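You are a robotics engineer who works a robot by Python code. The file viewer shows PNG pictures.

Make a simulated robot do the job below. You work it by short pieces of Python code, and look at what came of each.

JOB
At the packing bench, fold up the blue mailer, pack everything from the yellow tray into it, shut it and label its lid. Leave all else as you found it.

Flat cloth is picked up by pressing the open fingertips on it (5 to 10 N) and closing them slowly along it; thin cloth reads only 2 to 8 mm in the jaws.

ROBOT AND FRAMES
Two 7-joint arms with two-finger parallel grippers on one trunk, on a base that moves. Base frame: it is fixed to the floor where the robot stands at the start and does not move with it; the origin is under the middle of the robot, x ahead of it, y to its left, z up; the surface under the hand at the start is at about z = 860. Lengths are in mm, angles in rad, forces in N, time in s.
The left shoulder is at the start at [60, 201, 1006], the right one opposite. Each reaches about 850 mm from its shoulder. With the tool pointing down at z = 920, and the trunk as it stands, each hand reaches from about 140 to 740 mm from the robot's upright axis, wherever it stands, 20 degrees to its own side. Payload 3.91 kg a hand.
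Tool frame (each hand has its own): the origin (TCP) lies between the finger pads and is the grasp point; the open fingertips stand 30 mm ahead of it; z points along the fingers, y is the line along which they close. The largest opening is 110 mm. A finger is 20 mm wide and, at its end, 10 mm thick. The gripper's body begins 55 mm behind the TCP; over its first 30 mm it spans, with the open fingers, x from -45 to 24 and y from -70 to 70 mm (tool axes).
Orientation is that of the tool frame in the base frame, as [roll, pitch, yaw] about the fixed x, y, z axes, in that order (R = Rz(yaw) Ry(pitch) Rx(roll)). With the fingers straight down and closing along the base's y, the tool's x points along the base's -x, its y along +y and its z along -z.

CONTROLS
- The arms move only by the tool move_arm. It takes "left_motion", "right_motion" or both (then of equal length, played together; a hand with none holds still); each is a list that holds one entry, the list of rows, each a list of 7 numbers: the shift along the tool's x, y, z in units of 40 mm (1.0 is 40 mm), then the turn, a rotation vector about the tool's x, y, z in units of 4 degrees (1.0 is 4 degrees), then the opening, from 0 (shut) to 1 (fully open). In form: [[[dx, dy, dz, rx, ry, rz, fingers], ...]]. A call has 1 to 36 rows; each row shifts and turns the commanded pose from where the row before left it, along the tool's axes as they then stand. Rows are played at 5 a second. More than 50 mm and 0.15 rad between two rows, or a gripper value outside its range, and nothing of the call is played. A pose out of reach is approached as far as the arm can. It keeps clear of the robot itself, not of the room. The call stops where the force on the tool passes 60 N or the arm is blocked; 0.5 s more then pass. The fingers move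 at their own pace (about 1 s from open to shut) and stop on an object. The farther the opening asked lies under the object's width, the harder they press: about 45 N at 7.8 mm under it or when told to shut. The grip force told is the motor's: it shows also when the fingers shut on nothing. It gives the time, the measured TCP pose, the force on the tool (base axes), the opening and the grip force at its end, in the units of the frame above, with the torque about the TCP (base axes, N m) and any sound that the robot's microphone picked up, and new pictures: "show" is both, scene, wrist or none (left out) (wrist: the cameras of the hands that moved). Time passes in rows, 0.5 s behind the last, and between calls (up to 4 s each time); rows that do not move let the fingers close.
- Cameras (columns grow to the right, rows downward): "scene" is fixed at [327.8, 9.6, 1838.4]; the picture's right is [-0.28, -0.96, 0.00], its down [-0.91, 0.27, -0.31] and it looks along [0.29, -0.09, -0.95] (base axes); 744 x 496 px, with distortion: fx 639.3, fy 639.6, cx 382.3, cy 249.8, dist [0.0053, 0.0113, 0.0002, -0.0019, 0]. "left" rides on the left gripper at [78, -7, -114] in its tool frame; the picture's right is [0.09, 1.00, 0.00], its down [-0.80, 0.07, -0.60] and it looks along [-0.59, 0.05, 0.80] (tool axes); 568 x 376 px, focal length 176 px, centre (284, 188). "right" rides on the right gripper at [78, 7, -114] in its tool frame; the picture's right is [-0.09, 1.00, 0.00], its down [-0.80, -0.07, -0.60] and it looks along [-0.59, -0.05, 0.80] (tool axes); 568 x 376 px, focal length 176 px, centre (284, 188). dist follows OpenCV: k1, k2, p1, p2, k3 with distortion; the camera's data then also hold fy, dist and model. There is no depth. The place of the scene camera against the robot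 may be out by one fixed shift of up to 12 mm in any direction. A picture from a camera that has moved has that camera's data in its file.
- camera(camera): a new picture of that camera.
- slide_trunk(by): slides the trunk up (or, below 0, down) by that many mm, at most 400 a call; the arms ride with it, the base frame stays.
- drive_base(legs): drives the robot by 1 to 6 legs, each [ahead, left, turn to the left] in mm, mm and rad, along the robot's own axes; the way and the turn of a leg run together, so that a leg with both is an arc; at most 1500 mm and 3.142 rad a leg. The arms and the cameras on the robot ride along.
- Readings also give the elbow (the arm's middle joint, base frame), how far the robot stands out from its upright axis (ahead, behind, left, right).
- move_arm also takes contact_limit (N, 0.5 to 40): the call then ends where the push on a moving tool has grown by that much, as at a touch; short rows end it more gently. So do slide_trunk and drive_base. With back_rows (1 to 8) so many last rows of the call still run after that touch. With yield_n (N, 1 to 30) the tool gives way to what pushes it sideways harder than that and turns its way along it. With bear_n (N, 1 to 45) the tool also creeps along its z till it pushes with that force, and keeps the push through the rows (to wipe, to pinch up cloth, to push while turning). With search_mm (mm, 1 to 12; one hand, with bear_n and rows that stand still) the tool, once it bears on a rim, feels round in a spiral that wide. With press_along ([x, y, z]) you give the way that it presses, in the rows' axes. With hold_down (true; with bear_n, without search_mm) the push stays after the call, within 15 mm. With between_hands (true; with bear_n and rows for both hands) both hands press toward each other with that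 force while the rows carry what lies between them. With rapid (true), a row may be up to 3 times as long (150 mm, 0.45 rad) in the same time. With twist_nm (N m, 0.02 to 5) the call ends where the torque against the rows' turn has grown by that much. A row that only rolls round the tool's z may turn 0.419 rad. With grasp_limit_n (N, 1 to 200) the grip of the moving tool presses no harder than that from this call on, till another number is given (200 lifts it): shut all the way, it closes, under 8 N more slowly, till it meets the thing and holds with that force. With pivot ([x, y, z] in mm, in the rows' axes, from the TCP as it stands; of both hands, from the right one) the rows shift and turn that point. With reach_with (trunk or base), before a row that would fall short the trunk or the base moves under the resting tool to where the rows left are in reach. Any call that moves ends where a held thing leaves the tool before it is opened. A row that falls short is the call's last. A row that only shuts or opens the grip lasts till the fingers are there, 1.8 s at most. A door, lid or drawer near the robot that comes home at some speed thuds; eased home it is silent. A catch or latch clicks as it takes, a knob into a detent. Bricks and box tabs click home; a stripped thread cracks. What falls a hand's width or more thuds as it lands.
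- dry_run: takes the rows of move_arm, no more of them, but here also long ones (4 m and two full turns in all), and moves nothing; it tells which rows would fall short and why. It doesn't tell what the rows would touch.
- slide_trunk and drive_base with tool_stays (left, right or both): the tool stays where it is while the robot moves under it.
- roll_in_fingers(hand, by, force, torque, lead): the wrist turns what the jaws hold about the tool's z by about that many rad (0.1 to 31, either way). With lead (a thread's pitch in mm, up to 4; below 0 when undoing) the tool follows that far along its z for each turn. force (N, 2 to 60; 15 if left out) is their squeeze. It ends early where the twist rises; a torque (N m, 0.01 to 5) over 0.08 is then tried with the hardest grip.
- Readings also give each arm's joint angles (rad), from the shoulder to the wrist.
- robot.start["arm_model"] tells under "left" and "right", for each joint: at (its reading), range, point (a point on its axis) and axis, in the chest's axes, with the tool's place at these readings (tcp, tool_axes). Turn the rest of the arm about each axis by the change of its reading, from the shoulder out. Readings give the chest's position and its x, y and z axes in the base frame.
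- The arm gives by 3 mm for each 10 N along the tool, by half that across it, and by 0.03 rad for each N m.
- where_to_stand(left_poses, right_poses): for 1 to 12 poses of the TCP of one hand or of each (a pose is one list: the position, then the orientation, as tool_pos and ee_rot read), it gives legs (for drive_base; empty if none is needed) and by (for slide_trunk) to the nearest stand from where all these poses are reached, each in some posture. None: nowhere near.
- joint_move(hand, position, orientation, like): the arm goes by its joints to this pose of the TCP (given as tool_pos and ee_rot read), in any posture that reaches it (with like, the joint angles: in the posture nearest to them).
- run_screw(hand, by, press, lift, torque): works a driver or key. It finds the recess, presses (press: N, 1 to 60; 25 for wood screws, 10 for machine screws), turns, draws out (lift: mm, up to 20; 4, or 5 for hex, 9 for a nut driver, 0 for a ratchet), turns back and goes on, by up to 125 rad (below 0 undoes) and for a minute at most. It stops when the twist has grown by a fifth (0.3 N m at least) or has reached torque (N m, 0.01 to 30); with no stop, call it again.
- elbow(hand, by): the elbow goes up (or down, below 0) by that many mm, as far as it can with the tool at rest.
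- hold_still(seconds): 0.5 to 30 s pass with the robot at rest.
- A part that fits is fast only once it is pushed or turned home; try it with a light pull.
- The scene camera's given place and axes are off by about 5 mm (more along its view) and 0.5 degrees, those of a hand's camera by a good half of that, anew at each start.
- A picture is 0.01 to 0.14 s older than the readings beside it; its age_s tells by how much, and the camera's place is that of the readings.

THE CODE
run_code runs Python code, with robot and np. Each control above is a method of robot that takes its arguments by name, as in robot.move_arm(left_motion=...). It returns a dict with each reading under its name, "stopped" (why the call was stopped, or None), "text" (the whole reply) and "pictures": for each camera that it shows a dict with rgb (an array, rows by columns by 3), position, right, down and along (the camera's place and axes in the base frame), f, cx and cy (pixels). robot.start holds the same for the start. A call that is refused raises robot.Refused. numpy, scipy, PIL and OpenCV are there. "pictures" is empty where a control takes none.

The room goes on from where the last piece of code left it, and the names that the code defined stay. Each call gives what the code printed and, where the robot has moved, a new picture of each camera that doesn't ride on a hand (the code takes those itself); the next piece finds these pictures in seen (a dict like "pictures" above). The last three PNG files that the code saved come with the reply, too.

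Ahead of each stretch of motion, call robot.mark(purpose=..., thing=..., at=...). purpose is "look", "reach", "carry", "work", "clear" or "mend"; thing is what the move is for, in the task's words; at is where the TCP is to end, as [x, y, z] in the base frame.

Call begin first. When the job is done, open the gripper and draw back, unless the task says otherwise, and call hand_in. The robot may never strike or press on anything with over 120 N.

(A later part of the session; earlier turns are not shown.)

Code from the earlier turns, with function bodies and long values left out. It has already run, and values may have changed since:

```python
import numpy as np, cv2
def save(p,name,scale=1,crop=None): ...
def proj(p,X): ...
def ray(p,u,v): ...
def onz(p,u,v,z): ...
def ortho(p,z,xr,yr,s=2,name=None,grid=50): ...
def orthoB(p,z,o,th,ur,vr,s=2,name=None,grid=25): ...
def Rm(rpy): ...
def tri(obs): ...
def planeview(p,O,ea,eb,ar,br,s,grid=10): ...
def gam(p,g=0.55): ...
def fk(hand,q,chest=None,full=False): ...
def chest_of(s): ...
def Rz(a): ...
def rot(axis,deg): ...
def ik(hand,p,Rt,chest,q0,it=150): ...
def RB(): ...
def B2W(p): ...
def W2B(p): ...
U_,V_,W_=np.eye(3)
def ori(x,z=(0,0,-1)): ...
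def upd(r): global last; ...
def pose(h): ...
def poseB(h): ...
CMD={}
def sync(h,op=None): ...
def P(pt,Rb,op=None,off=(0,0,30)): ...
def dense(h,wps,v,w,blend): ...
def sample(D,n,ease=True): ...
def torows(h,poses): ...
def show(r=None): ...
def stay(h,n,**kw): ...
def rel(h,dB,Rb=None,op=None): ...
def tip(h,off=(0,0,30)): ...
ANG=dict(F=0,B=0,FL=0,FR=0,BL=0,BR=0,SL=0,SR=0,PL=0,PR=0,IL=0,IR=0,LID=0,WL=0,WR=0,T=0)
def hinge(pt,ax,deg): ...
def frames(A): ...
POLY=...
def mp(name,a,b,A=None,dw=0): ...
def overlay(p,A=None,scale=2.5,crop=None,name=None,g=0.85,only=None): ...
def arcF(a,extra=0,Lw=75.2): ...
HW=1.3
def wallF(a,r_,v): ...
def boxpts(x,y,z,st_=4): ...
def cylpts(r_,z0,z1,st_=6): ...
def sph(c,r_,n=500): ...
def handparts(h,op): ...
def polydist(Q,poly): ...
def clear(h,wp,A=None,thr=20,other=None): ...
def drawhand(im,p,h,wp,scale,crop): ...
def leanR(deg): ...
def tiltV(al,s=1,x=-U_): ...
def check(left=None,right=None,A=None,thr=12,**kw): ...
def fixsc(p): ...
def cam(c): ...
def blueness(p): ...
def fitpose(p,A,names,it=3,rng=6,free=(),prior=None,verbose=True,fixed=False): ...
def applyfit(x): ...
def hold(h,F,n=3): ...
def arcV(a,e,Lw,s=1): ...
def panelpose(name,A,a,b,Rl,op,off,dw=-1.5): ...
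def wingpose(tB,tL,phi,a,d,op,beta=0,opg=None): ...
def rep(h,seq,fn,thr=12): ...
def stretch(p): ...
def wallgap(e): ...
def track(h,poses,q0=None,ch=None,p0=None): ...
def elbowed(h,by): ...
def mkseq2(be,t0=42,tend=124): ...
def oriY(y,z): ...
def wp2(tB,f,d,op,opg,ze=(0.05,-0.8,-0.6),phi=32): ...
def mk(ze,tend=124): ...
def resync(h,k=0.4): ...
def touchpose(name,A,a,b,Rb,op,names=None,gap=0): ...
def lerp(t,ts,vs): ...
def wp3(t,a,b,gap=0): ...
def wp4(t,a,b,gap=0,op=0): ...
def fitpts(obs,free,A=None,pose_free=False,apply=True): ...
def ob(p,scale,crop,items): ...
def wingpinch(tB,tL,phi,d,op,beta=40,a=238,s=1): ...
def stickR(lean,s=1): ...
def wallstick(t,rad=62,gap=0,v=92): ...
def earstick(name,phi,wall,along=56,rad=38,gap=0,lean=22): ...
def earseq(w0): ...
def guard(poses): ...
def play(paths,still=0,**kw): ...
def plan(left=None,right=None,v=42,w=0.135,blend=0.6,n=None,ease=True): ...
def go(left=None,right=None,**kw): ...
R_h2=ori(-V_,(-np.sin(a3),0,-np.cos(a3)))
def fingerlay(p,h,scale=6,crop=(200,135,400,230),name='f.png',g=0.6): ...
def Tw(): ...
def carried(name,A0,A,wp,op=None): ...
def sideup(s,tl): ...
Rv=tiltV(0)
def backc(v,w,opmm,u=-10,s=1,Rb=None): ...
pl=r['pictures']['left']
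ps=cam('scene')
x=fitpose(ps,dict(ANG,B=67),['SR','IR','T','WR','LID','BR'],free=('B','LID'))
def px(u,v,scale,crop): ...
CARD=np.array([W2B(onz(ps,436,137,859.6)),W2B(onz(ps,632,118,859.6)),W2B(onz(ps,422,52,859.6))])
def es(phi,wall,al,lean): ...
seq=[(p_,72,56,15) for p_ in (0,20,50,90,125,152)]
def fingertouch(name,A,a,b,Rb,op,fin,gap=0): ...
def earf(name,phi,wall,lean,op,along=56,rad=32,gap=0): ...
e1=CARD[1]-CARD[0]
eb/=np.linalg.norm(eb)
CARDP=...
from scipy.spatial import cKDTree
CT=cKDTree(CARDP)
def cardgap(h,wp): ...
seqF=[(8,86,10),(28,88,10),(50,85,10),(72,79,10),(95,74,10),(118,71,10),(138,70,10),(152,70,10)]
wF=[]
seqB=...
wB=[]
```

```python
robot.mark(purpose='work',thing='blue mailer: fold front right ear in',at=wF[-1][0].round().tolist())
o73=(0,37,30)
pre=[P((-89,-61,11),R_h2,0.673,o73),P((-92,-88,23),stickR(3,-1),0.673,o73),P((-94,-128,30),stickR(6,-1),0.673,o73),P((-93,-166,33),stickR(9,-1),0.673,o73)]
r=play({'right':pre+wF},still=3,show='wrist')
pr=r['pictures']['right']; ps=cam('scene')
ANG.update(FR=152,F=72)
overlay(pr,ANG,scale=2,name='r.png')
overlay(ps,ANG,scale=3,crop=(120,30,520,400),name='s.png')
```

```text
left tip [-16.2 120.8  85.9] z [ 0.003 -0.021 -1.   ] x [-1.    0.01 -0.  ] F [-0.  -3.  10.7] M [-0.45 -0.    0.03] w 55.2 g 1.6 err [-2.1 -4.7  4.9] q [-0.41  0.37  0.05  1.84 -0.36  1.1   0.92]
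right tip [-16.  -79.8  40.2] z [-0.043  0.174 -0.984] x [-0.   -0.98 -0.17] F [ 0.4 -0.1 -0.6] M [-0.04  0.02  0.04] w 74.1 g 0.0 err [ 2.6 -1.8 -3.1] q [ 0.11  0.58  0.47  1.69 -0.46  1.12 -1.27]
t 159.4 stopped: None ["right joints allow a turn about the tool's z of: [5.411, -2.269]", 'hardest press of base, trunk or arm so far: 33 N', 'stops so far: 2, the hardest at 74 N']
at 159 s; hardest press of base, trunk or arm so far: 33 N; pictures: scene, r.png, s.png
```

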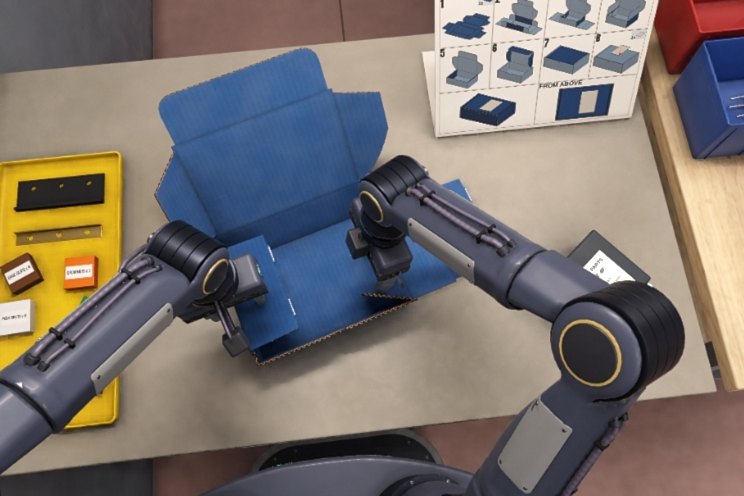

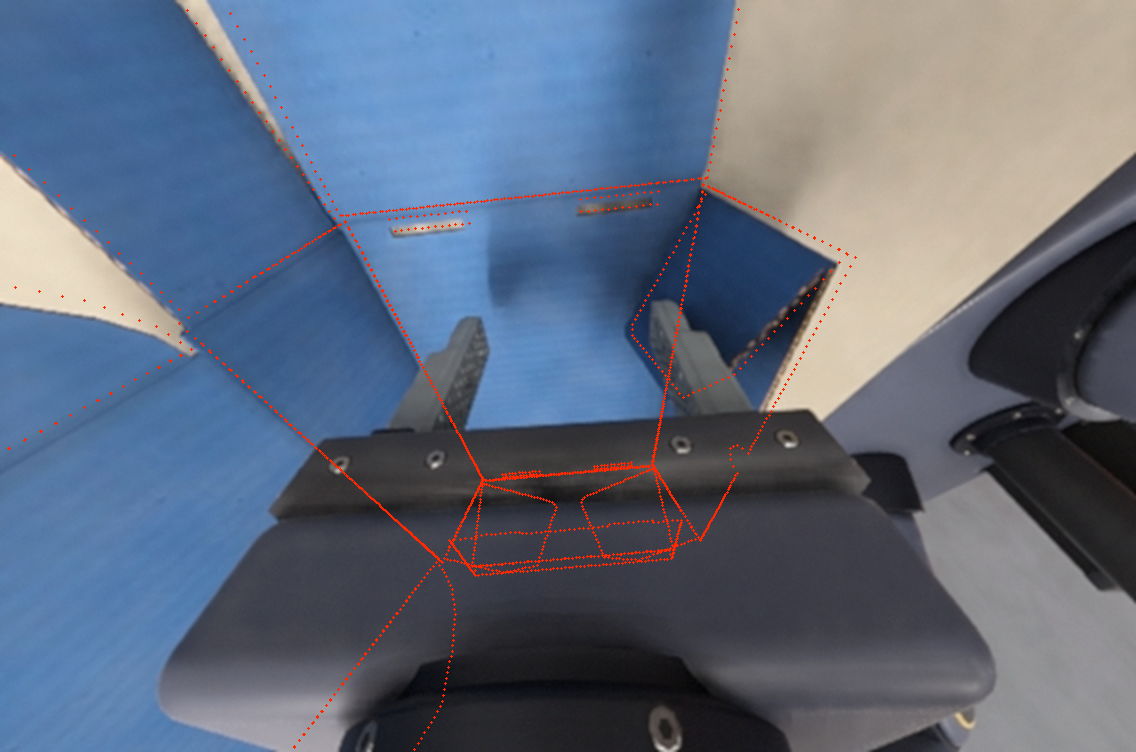

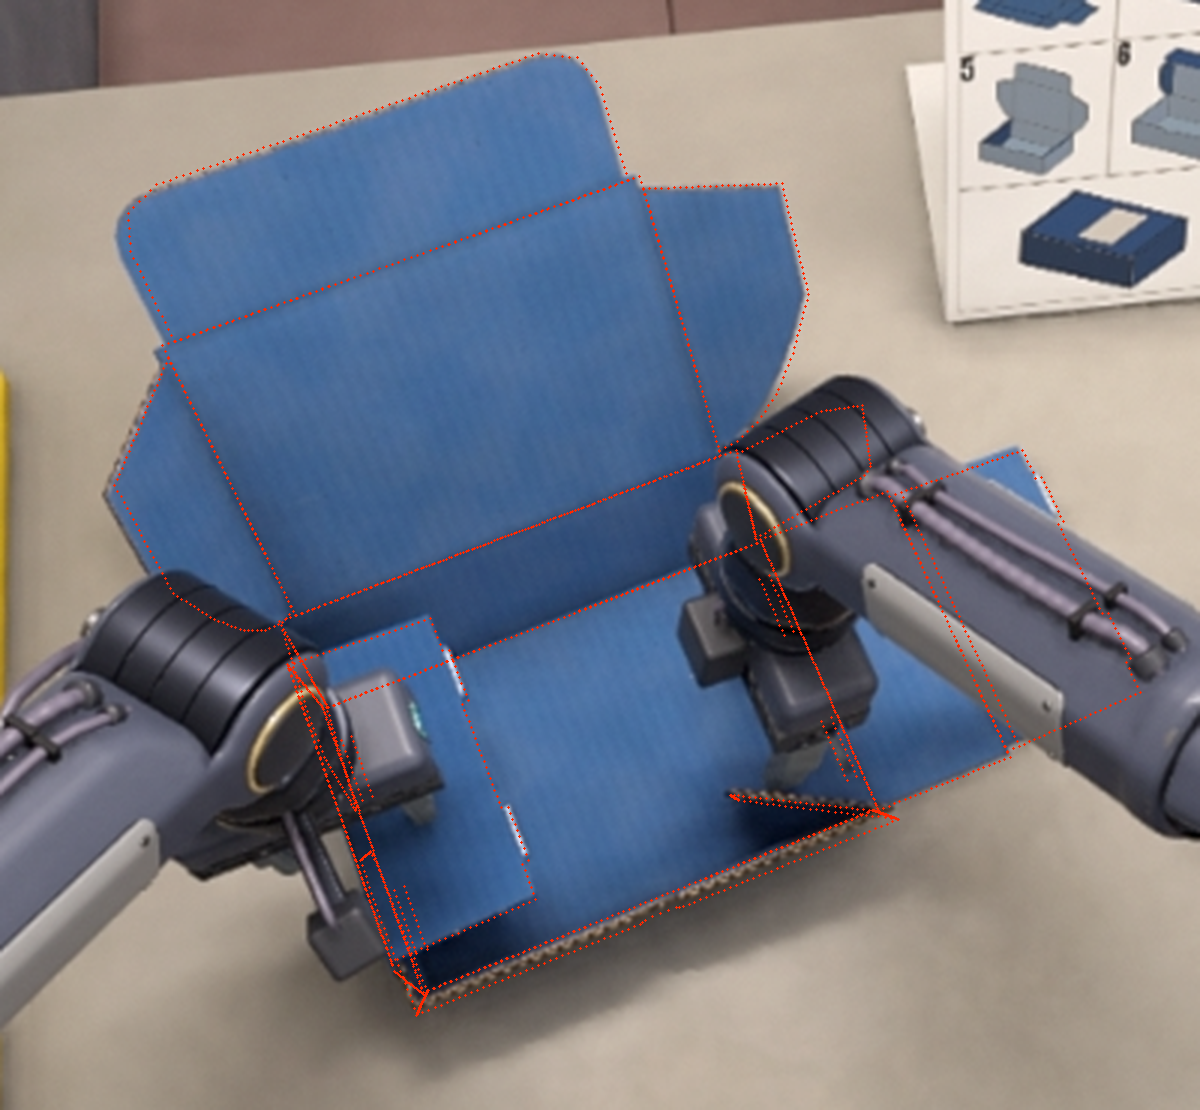

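```python
ANG.update(FR=84,F=75)
def bp(u,v,w,le,op): return P((u,v,w),stickR(le,-1),op,(0,-op*55,30))
wps=[bp(40,-108,45,12,0.673),bp(50,-160,42,17,0.7),bp(66,-212,33,22,0.75),bp(100,-226,25,25,0.8),bp(128,-214,22,25,0.8),bp(125,-178,22,25,0.8)]
PS=plan(right=wps,v=36,blend=0.35,ease=False)['right']
for p_ in PS: print(W2B(p_[0]+p_[1]@[0,-p_[2]*55,30]).round(),clear('right',p_,ANG,14),cardgap('right',p_))
print(len(PS))
```

```text
[  38. -108.   44.] {'f+/FR': 1} 190
[  46. -141.   43.] {'f+/FR': 0} 160
[  54. -174.   39.] {} 133
[  66. -206.   34.] {} 108
[  95. -222.   27.] {'f-/BR': 14} 73
[ 123. -211.   22.] {'f-/BR': 14} 52
[ 125. -178.   22.] {'f-/BR': 9} 67
7
at 159 s; hardest press of base, trunk or arm so far: 33 N; pictures: none, as the robot has not moved
```

```python
robot.mark(purpose='work',thing='blue mailer: fold back right ear in',at=wB[-1][0].round().tolist())
PS=plan(right=wps,v=30,blend=0.3,ease=False)['right']
r=play({'right':PS+wB[1:]},still=3,show='wrist')
pr=r['pictures']['right']; ps=cam('scene')
ANG.update(BR=152)
overlay(pr,ANG,scale=2,name='r.png')
overlay(ps,ANG,scale=3,crop=(120,30,520,400),name='s.png')
```

```text
left tip [-14.9 121.5  84.9] z [ 0.002 -0.019 -1.   ] x [-1.  0. -0.] F [-0.6 -2.  10.2] M [-0.37  0.02 -0.01] w 55.1 g 0.9 err [-0.8 -4.1  3.9] q [-0.41  0.37  0.05  1.84 -0.36  1.1   0.92]
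right tip [ 45.6 -76.7  35.8] z [-0.036  0.21  -0.977] x [-0.01 -0.98 -0.21] F [-0.3 -0.4 -1. ] M [ 0.01  0.02 -0.02] w 21.9 g 0.1 err [ 3.3  1.2 -7.5] q [ 0.07  0.74  0.46  1.44 -0.46  1.2  -1.31]
t 163.5 stopped: None ["right joints allow a turn about the tool's z of: [5.236, -1.92]", 'hardest press of base, trunk or arm so far: 33 N', 'stops so far: 2, the hardest at 74 N']
at 164 s; hardest press of base, trunk or arm so far: 33 N; pictures: scene, r.png, s.png
```

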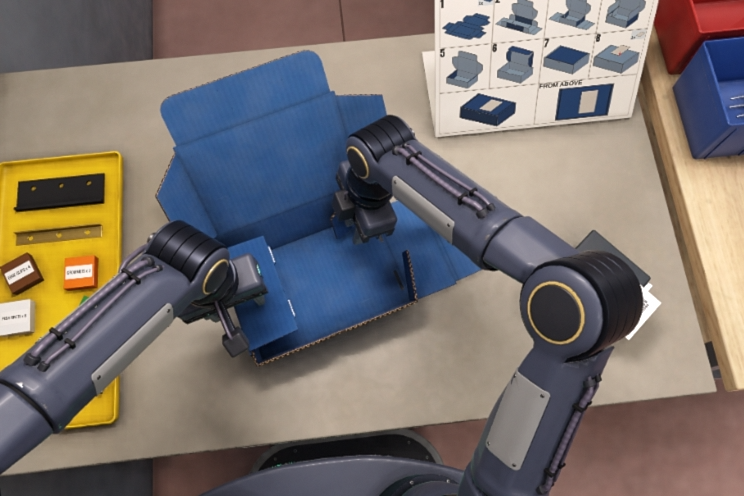

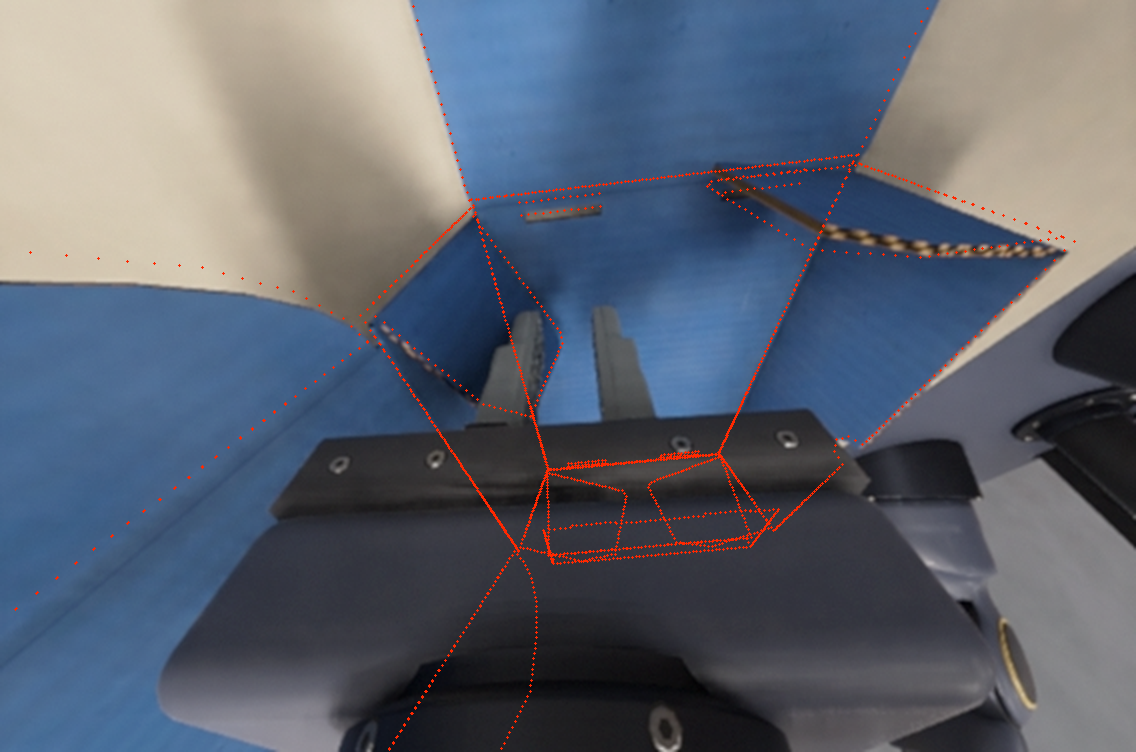

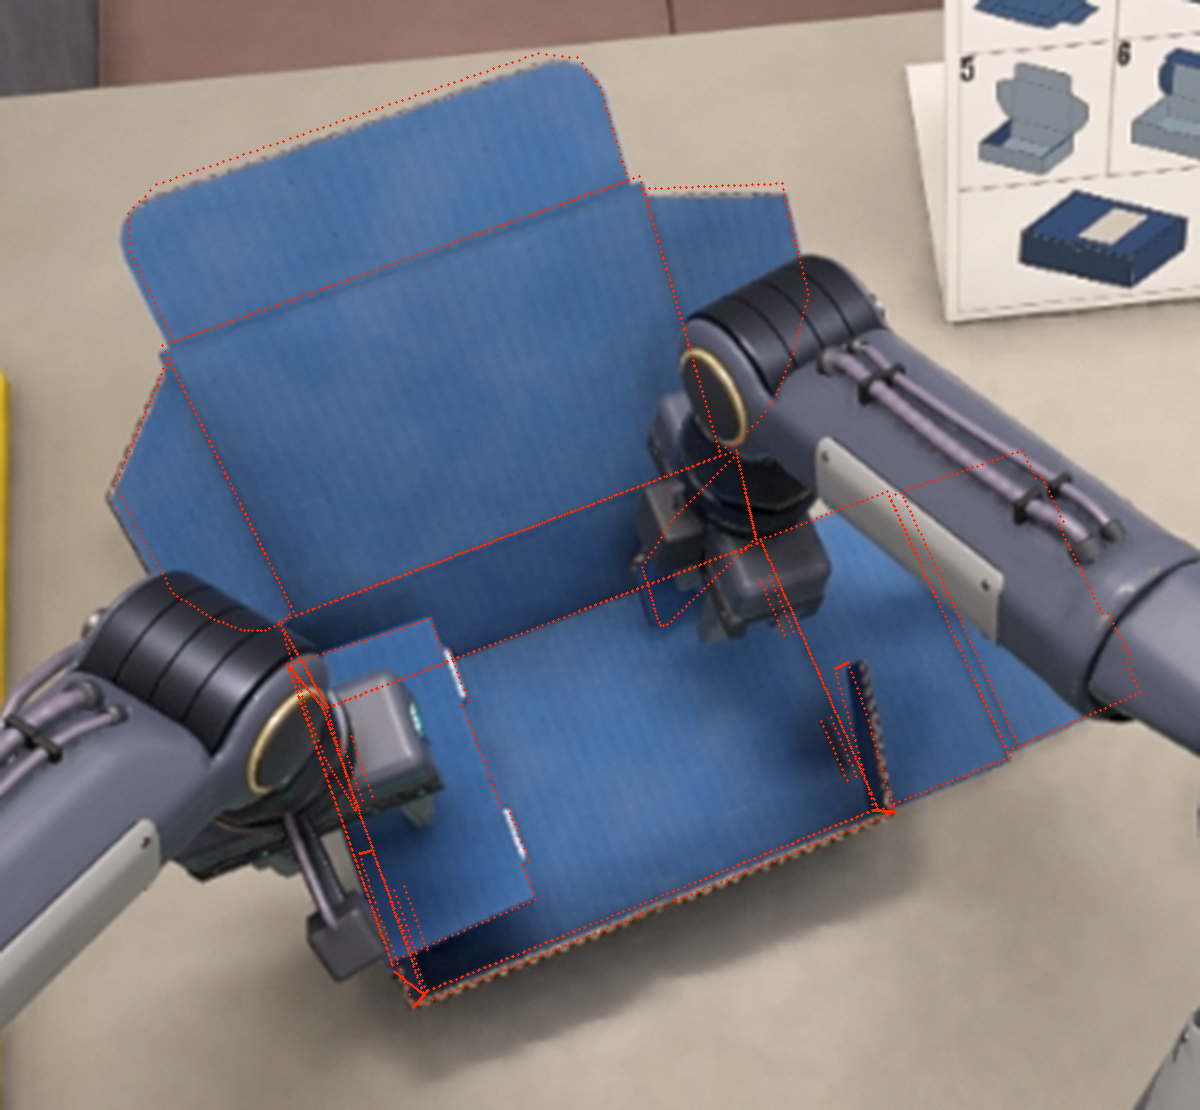

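```python
sync('right',0.2)
RJ=stickR(0,-1)
robot.mark(purpose='reach',thing='blue mailer: top edges of the right ears',at=B2W((0,-133,128)).round().tolist())
ps_=[P((40,-86,52),stickR(10,-1),0.2),P((30,-104,80),stickR(7,-1),0.3),P((14,-124,100),stickR(3,-1),0.45),P((0,-133,98),RJ,0.55)]
r=play({'right':ps_},show='wrist')
pr=r['pictures']['right']; ps=cam('scene')
ANG.update(BR=80,FR=79,B=72)
overlay(pr,ANG,scale=2,name='r.png')
overlay(ps,ANG,scale=3,crop=(120,30,520,400),name='s.png')
```

```text
left tip [-14.9 121.5  84.8] z [ 0.002 -0.019 -1.   ] x [-1.  0. -0.] F [-1.6 -1.8 10.5] M [-0.35  0.02 -0.05] w 55.0 g 0.4 err [-0.8 -4.1  3.8] q [-0.41  0.37  0.05  1.84 -0.36  1.1   0.92]
right tip [  -1.4 -135.6  100. ] z [-0.002  0.001 -1.   ] x [ 0. -1. -0.] F [ 0.8 -0.4  0. ] M [-0.02 -0.02 -0.02] w 60.2 g 0.1 err [-1.4 -2.7  2. ] q [ 0.06  0.5   0.43  1.56 -0.55  1.29 -1.3 ]
t 164.8 stopped: None ["right joints allow a turn about the tool's z of: [5.411, -1.92]", 'hardest press of base, trunk or arm so far: 33 N', 'stops so far: 2, the hardest at 74 N']
at 165 s; hardest press of base, trunk or arm so far: 33 N; pictures: scene, r.png, s.png
```

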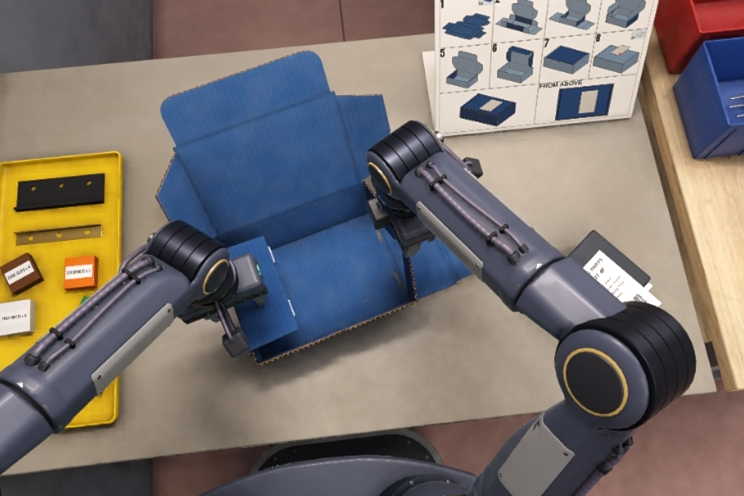

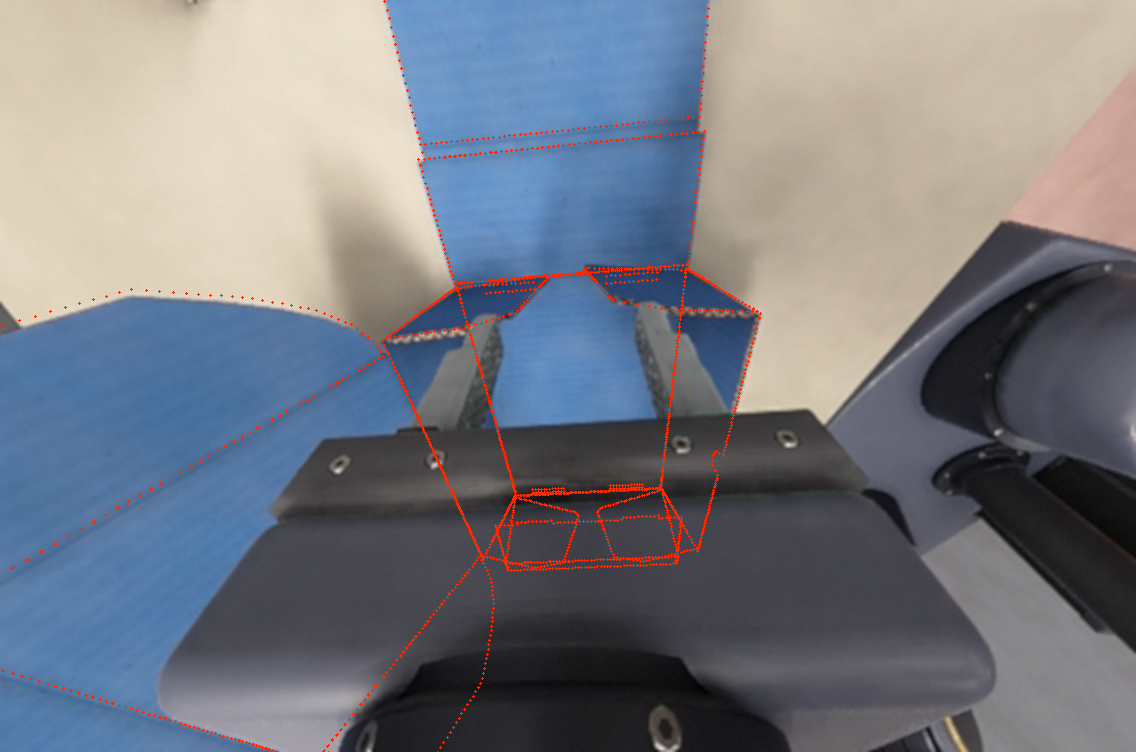

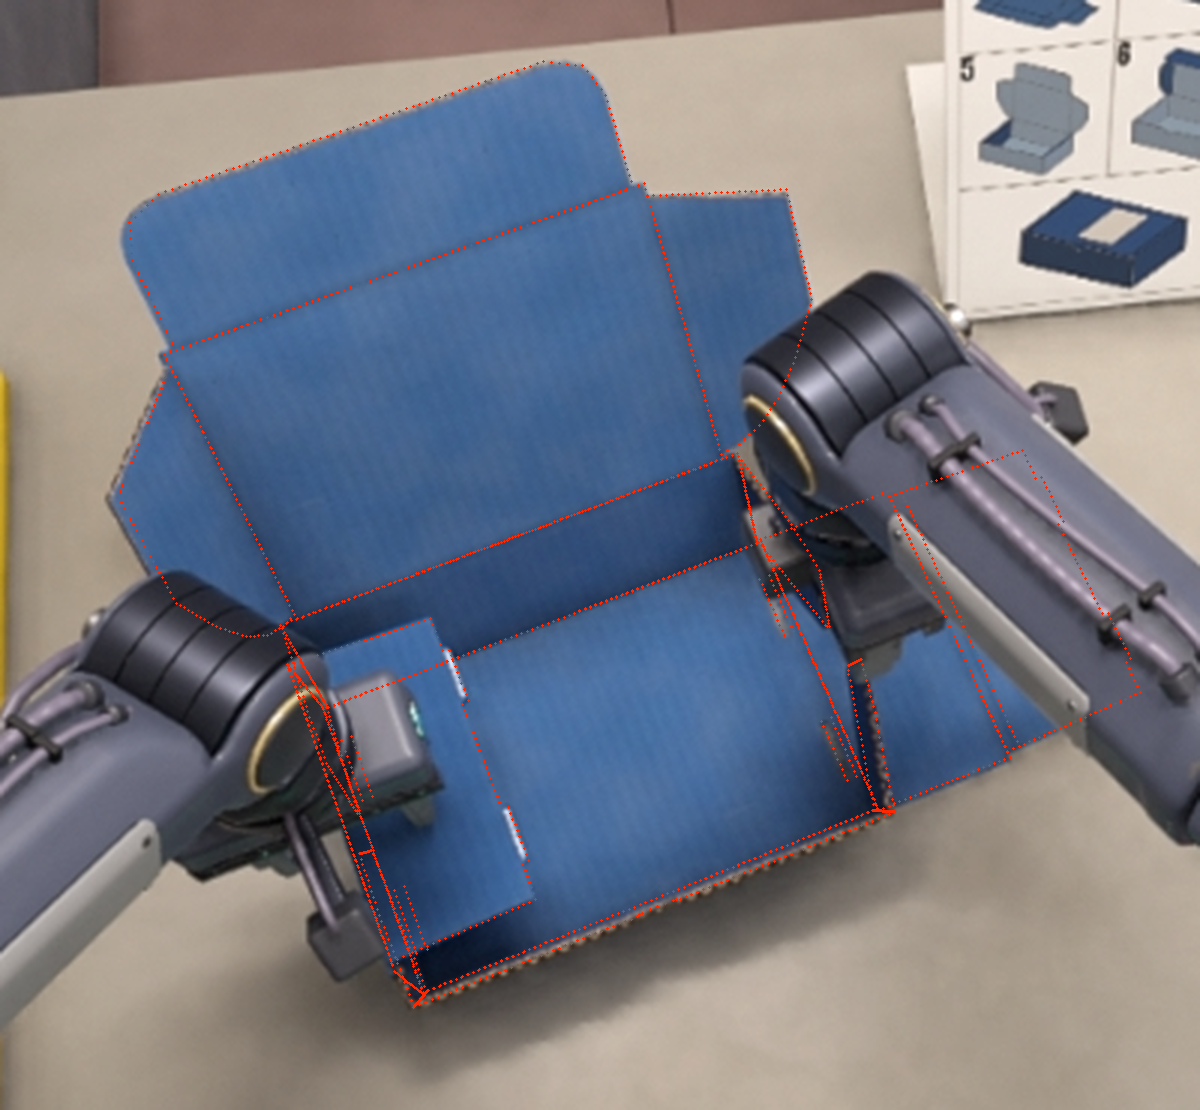

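```python
robot.mark(purpose='work',thing='blue mailer: hold both walls upright by the right ears',at=B2W((1,-134,91)).round().tolist())
ps_=[P((2.5,-132,w_),RJ,o_/110) for w_,o_ in ((88,60),(80,56),(76,46),(72,35),(68,25),(64,18),(61,15),(59.5,15))]
r=play({'right':ps_},show='wrist')
pr=r['pictures']['right']; ps=cam('scene'); pl=cam('left')
ANG.update(B=89,F=89,PL=45,IL=47)
overlay(pr,ANG,scale=2,name='r.png')
overlay(pl,ANG,scale=2,name='l.png')
overlay(ps,ANG,scale=3,crop=(120,30,520,400),name='s.png')
```

```text
left tip [-14.3 123.7  82.3] z [ 0.003 -0.006 -1.   ] x [-1.  0. -0.] F [ 1.2 -0.6  4.9] M [-0.11 -0.03  0.06] w 54.8 g 0.0 err [-0.2 -2.2  1.3] q [-0.41  0.38  0.05  1.84 -0.37  1.1   0.92]
right tip [   2.6 -135.3   64.3] z [-0.003 -0.003 -1.   ] x [-0. -1.  0.] F [-4.6 -0.8  8.7] M [-0.01 -0.08 -0.01] w 13.6 g 0.0 err [ 0.2 -3.2  4.8] q [ 0.06  0.55  0.41  1.61 -0.59  1.2  -1.27]
t 167.4 stopped: None ["right joints allow a turn about the tool's z of: [5.411, -1.92]", 'hardest press of base, trunk or arm so far: 33 N', 'stops so far: 2, the hardest at 74 N']
at 168 s; hardest press of base, trunk or arm so far: 33 N; pictures: scene, r.png, l.png, s.png
```

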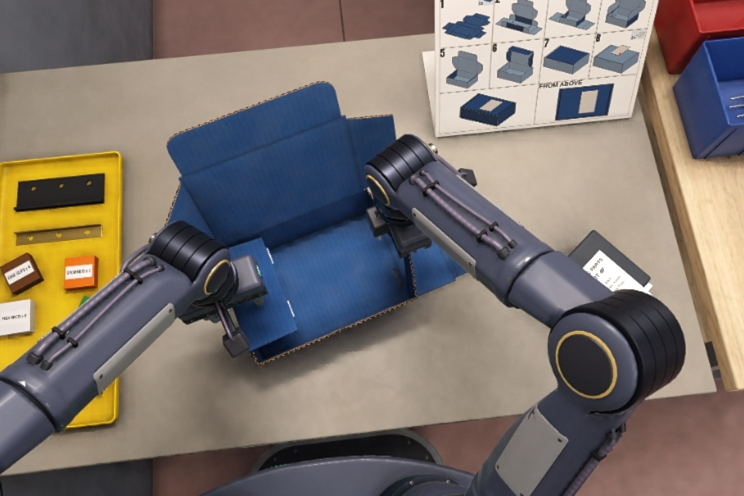

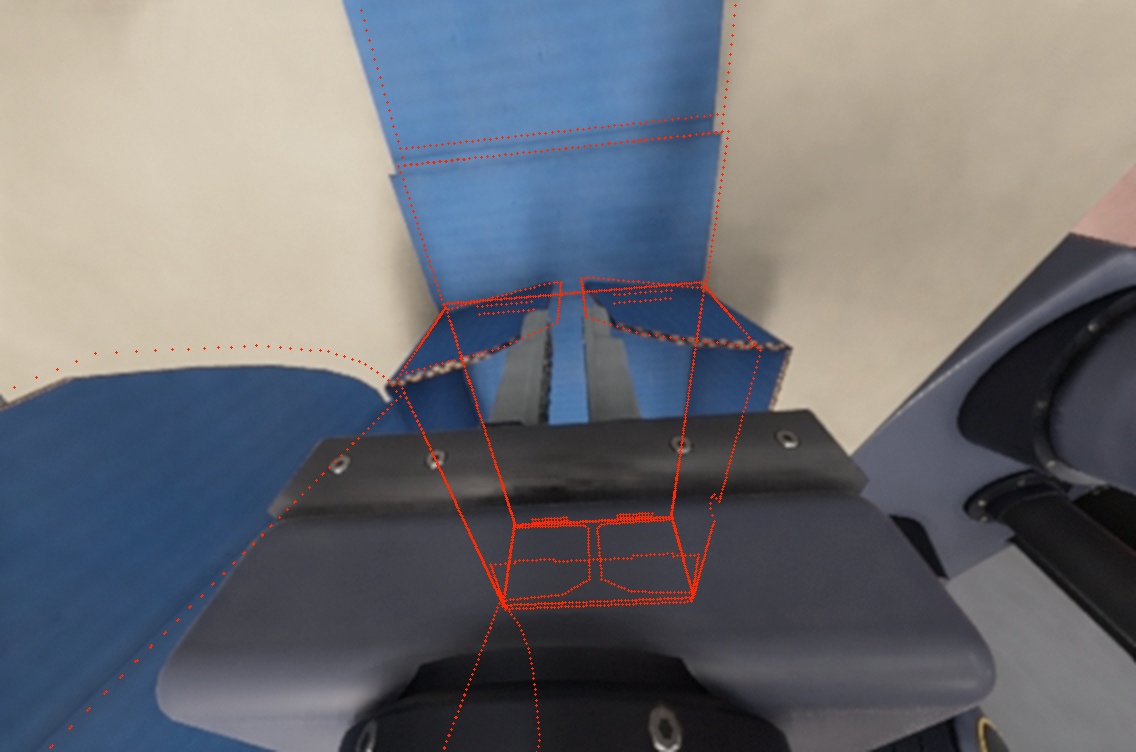

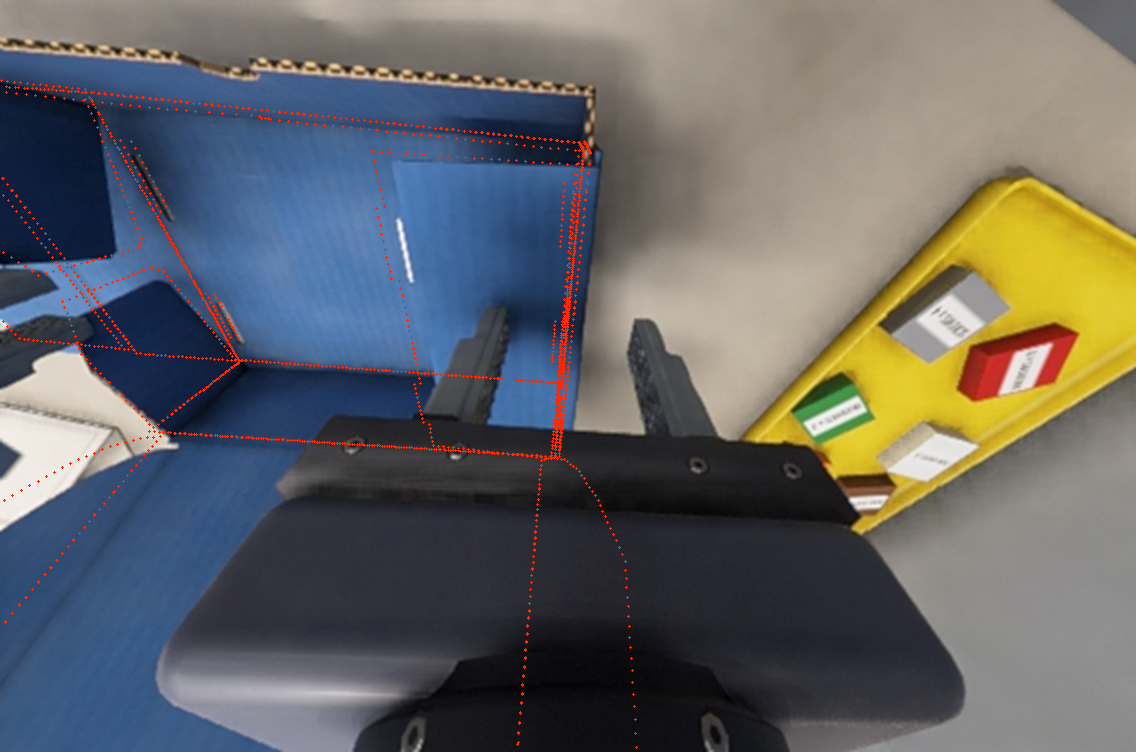

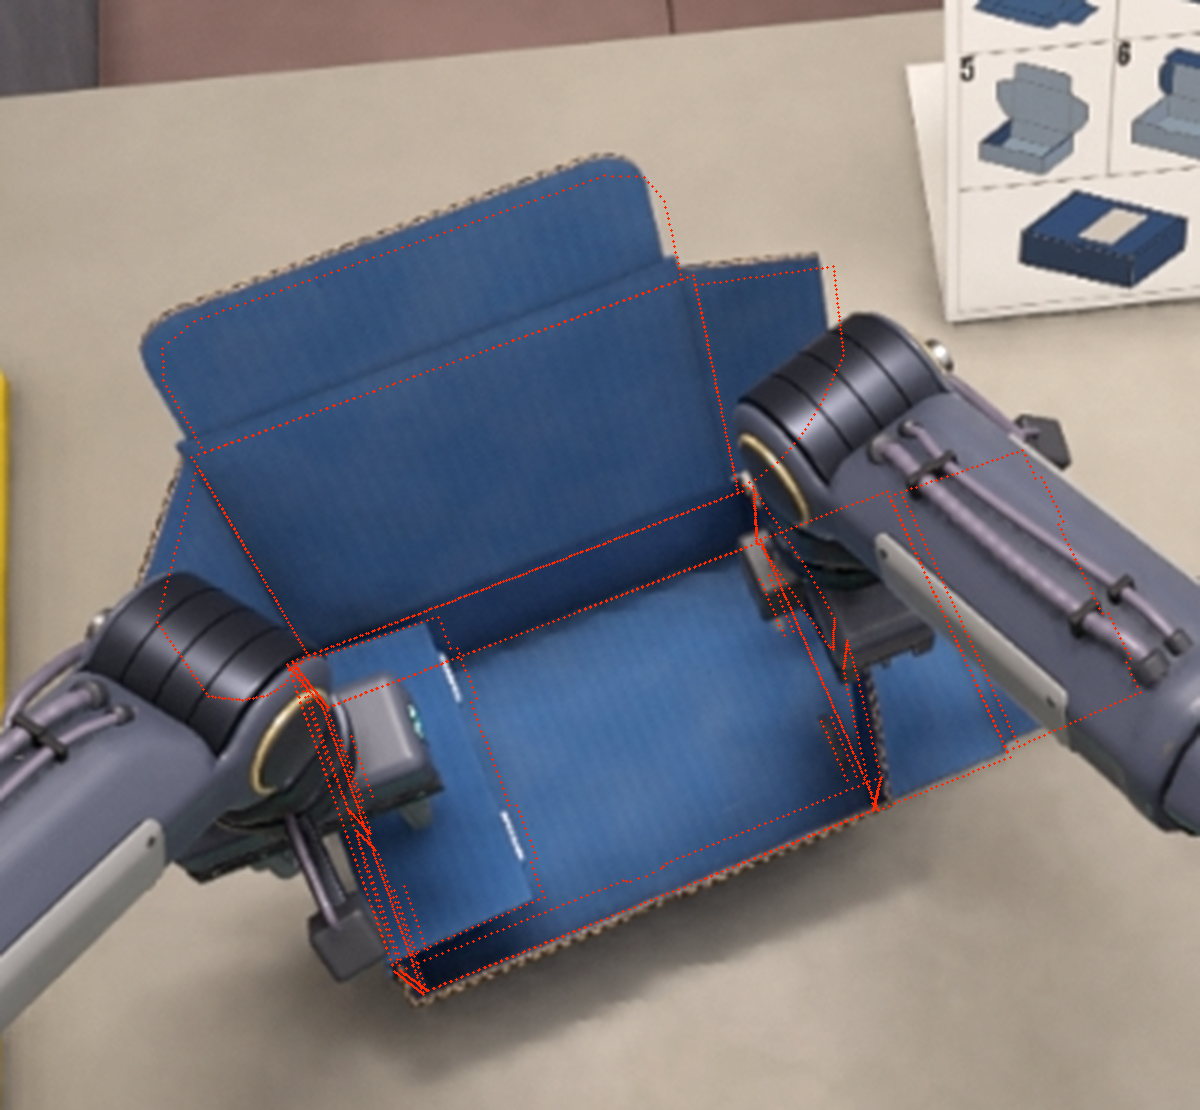

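```python
def padc(v,w,opmm,u=-14,s=1,Rb=None):
    "inner finger's pad tip corner at (v,w)"
    return P((u,s*v,w),Rv if Rb is None else Rb,opmm/110,(0,-s*(opmm/2),30))
robot.mark(purpose='work',thing='blue mailer: roll left inner wall down',at=B2W((-14,110,80)).round().tolist())
seq=[(97,77,50),(95,72,42),(93,65,38),(92,57,39),(91,49,40)]
r=play({'left':[padc(*s) for s in seq]},show='wrist')
ps=cam('scene'); pl=r['pictures']['left']
ANG.update(B=87,F=82,PL=60,IL=73)
overlay(pl,ANG,scale=2,name='l.png')
overlay(ps,ANG,scale=3,crop=(120,30,520,400),name='s.png')
```

```text
left tip [-12.2 110.9  76.5] z [-0.   -0.02 -1.  ] x [-1.    0.01  0.  ] F [-0.6  6.2  9.2] M [0.06 0.04 0.05] w 39.9 g 0.1 err [ 1.8  0.5 27.5] q [-0.42  0.41  0.05  1.83 -0.36  1.08  0.93]
right tip [   5.1 -136.8   63.6] z [ 0.014 -0.015 -1.   ] x [ 0.01 -1.    0.01] F [-3.1 -3.7  5.5] M [-0.09 -0.05  0.03] w 18.9 g 0.0 err [ 2.2 -4.3  4.1] q [ 0.06  0.55  0.4   1.61 -0.6   1.19 -1.27]
t 169.1 stopped: stopped in row 5 (left hand): the force on the tool passed its limit at 64 N (the readings are from after the stop); the commanded pose is now the measured one ["left joints allow a turn about the tool's z of: [4.538, -3.316]", 'hardest press of base, trunk or arm so far: 33 N', 'stops so far: 3, the hardest at 74 N', 'stopped in row 5 (left hand): the force on the tool passed its limit at 64 N (the readings are from after the stop); the commanded pose is now the measured one']
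at 169 s; hardest force stop 64 N; hardest press of base, trunk or arm so far: 33 N; pictures: scene, l.png, s.png
```

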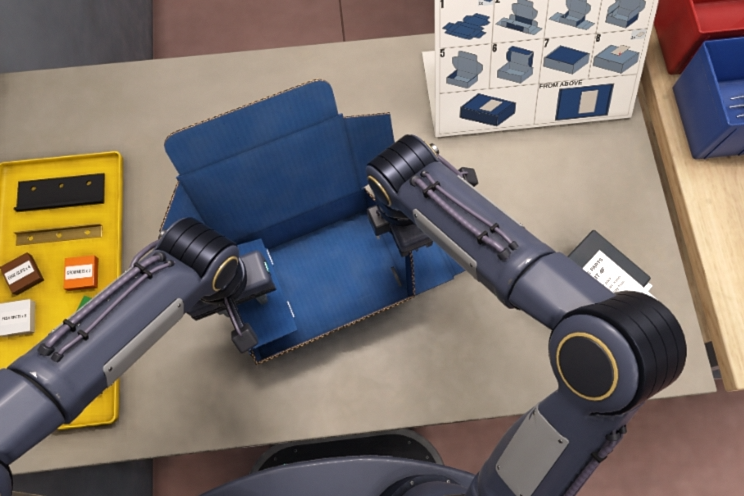

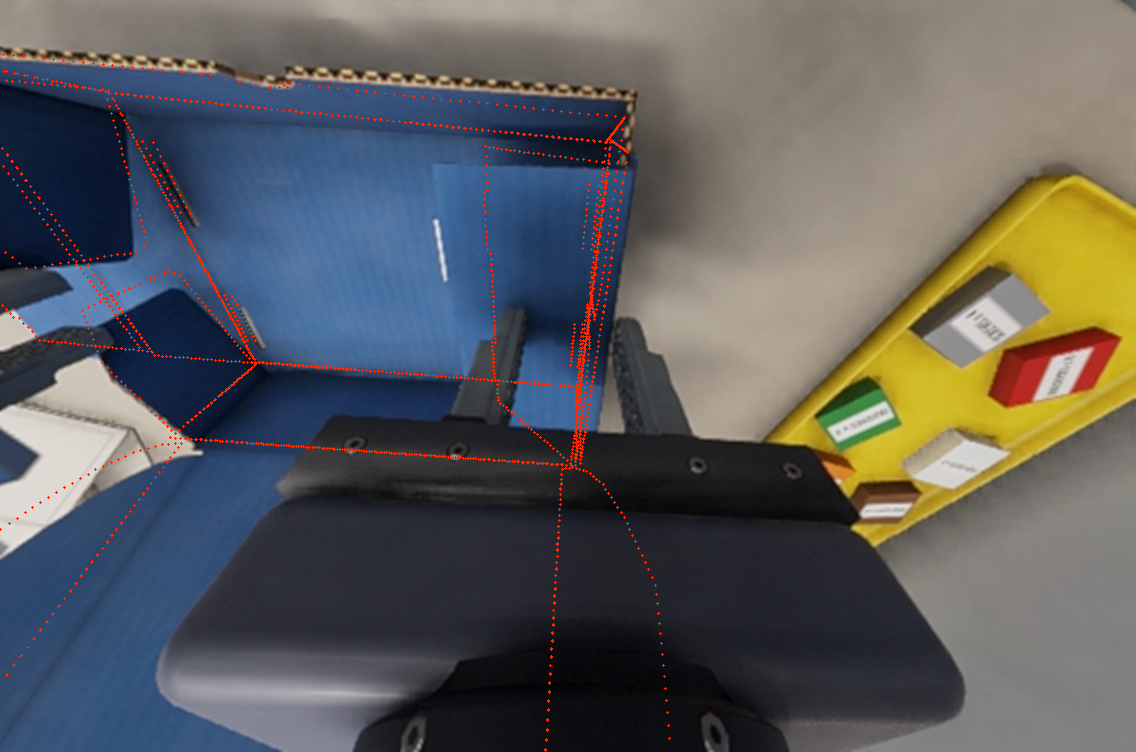

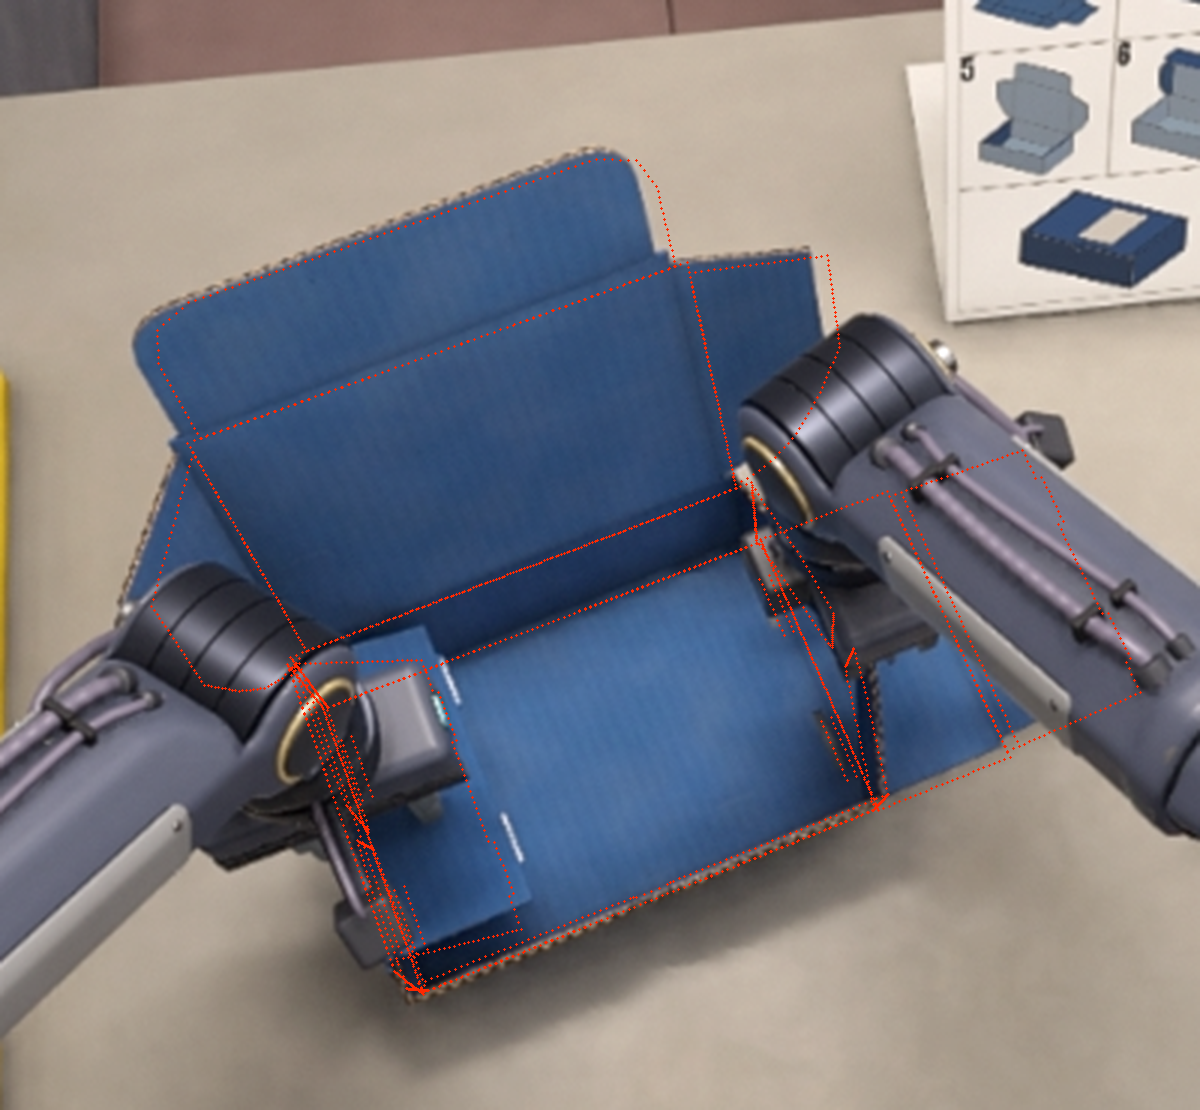

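```python
ANG.update(F=77,PL=40,IL=60)
x=fitpose(ps,ANG,['SR','IR','T','WR','LID'],free=('B','LID'))
x=fitpose(ps,ANG,['SR','IR','T','WR','LID'],free=('B','LID'),rng=9,it=4)
pr=cam('right')
xr=fitpose(pr,ANG,['SR','IR','PR'],rng=9)
save(gam(pl,0.55),'l.png',scale=6,crop=(200,35,360,220))
save(gam(ps,0.55),'s.png',scale=7,crop=(190,200,330,375))
overlay(pr,ANG,scale=2,name='r.png')
```

```text
fit 116 pts du,dv,dth [1.41 2.48 1.49] {'B': np.float64(85.1), 'LID': np.float64(-12.1)} med 0.37
fit 131 pts du,dv,dth [0.92 2.22 1.67] {'B': np.float64(84.9), 'LID': np.float64(-12.1)} med 0.48
fit 46 pts du,dv,dth [  0.17 -16.29   2.3 ] {} med 0.47
at 169 s; hardest press of base, trunk or arm so far: 33 N; pictures: l.png, s.png, r.png
```

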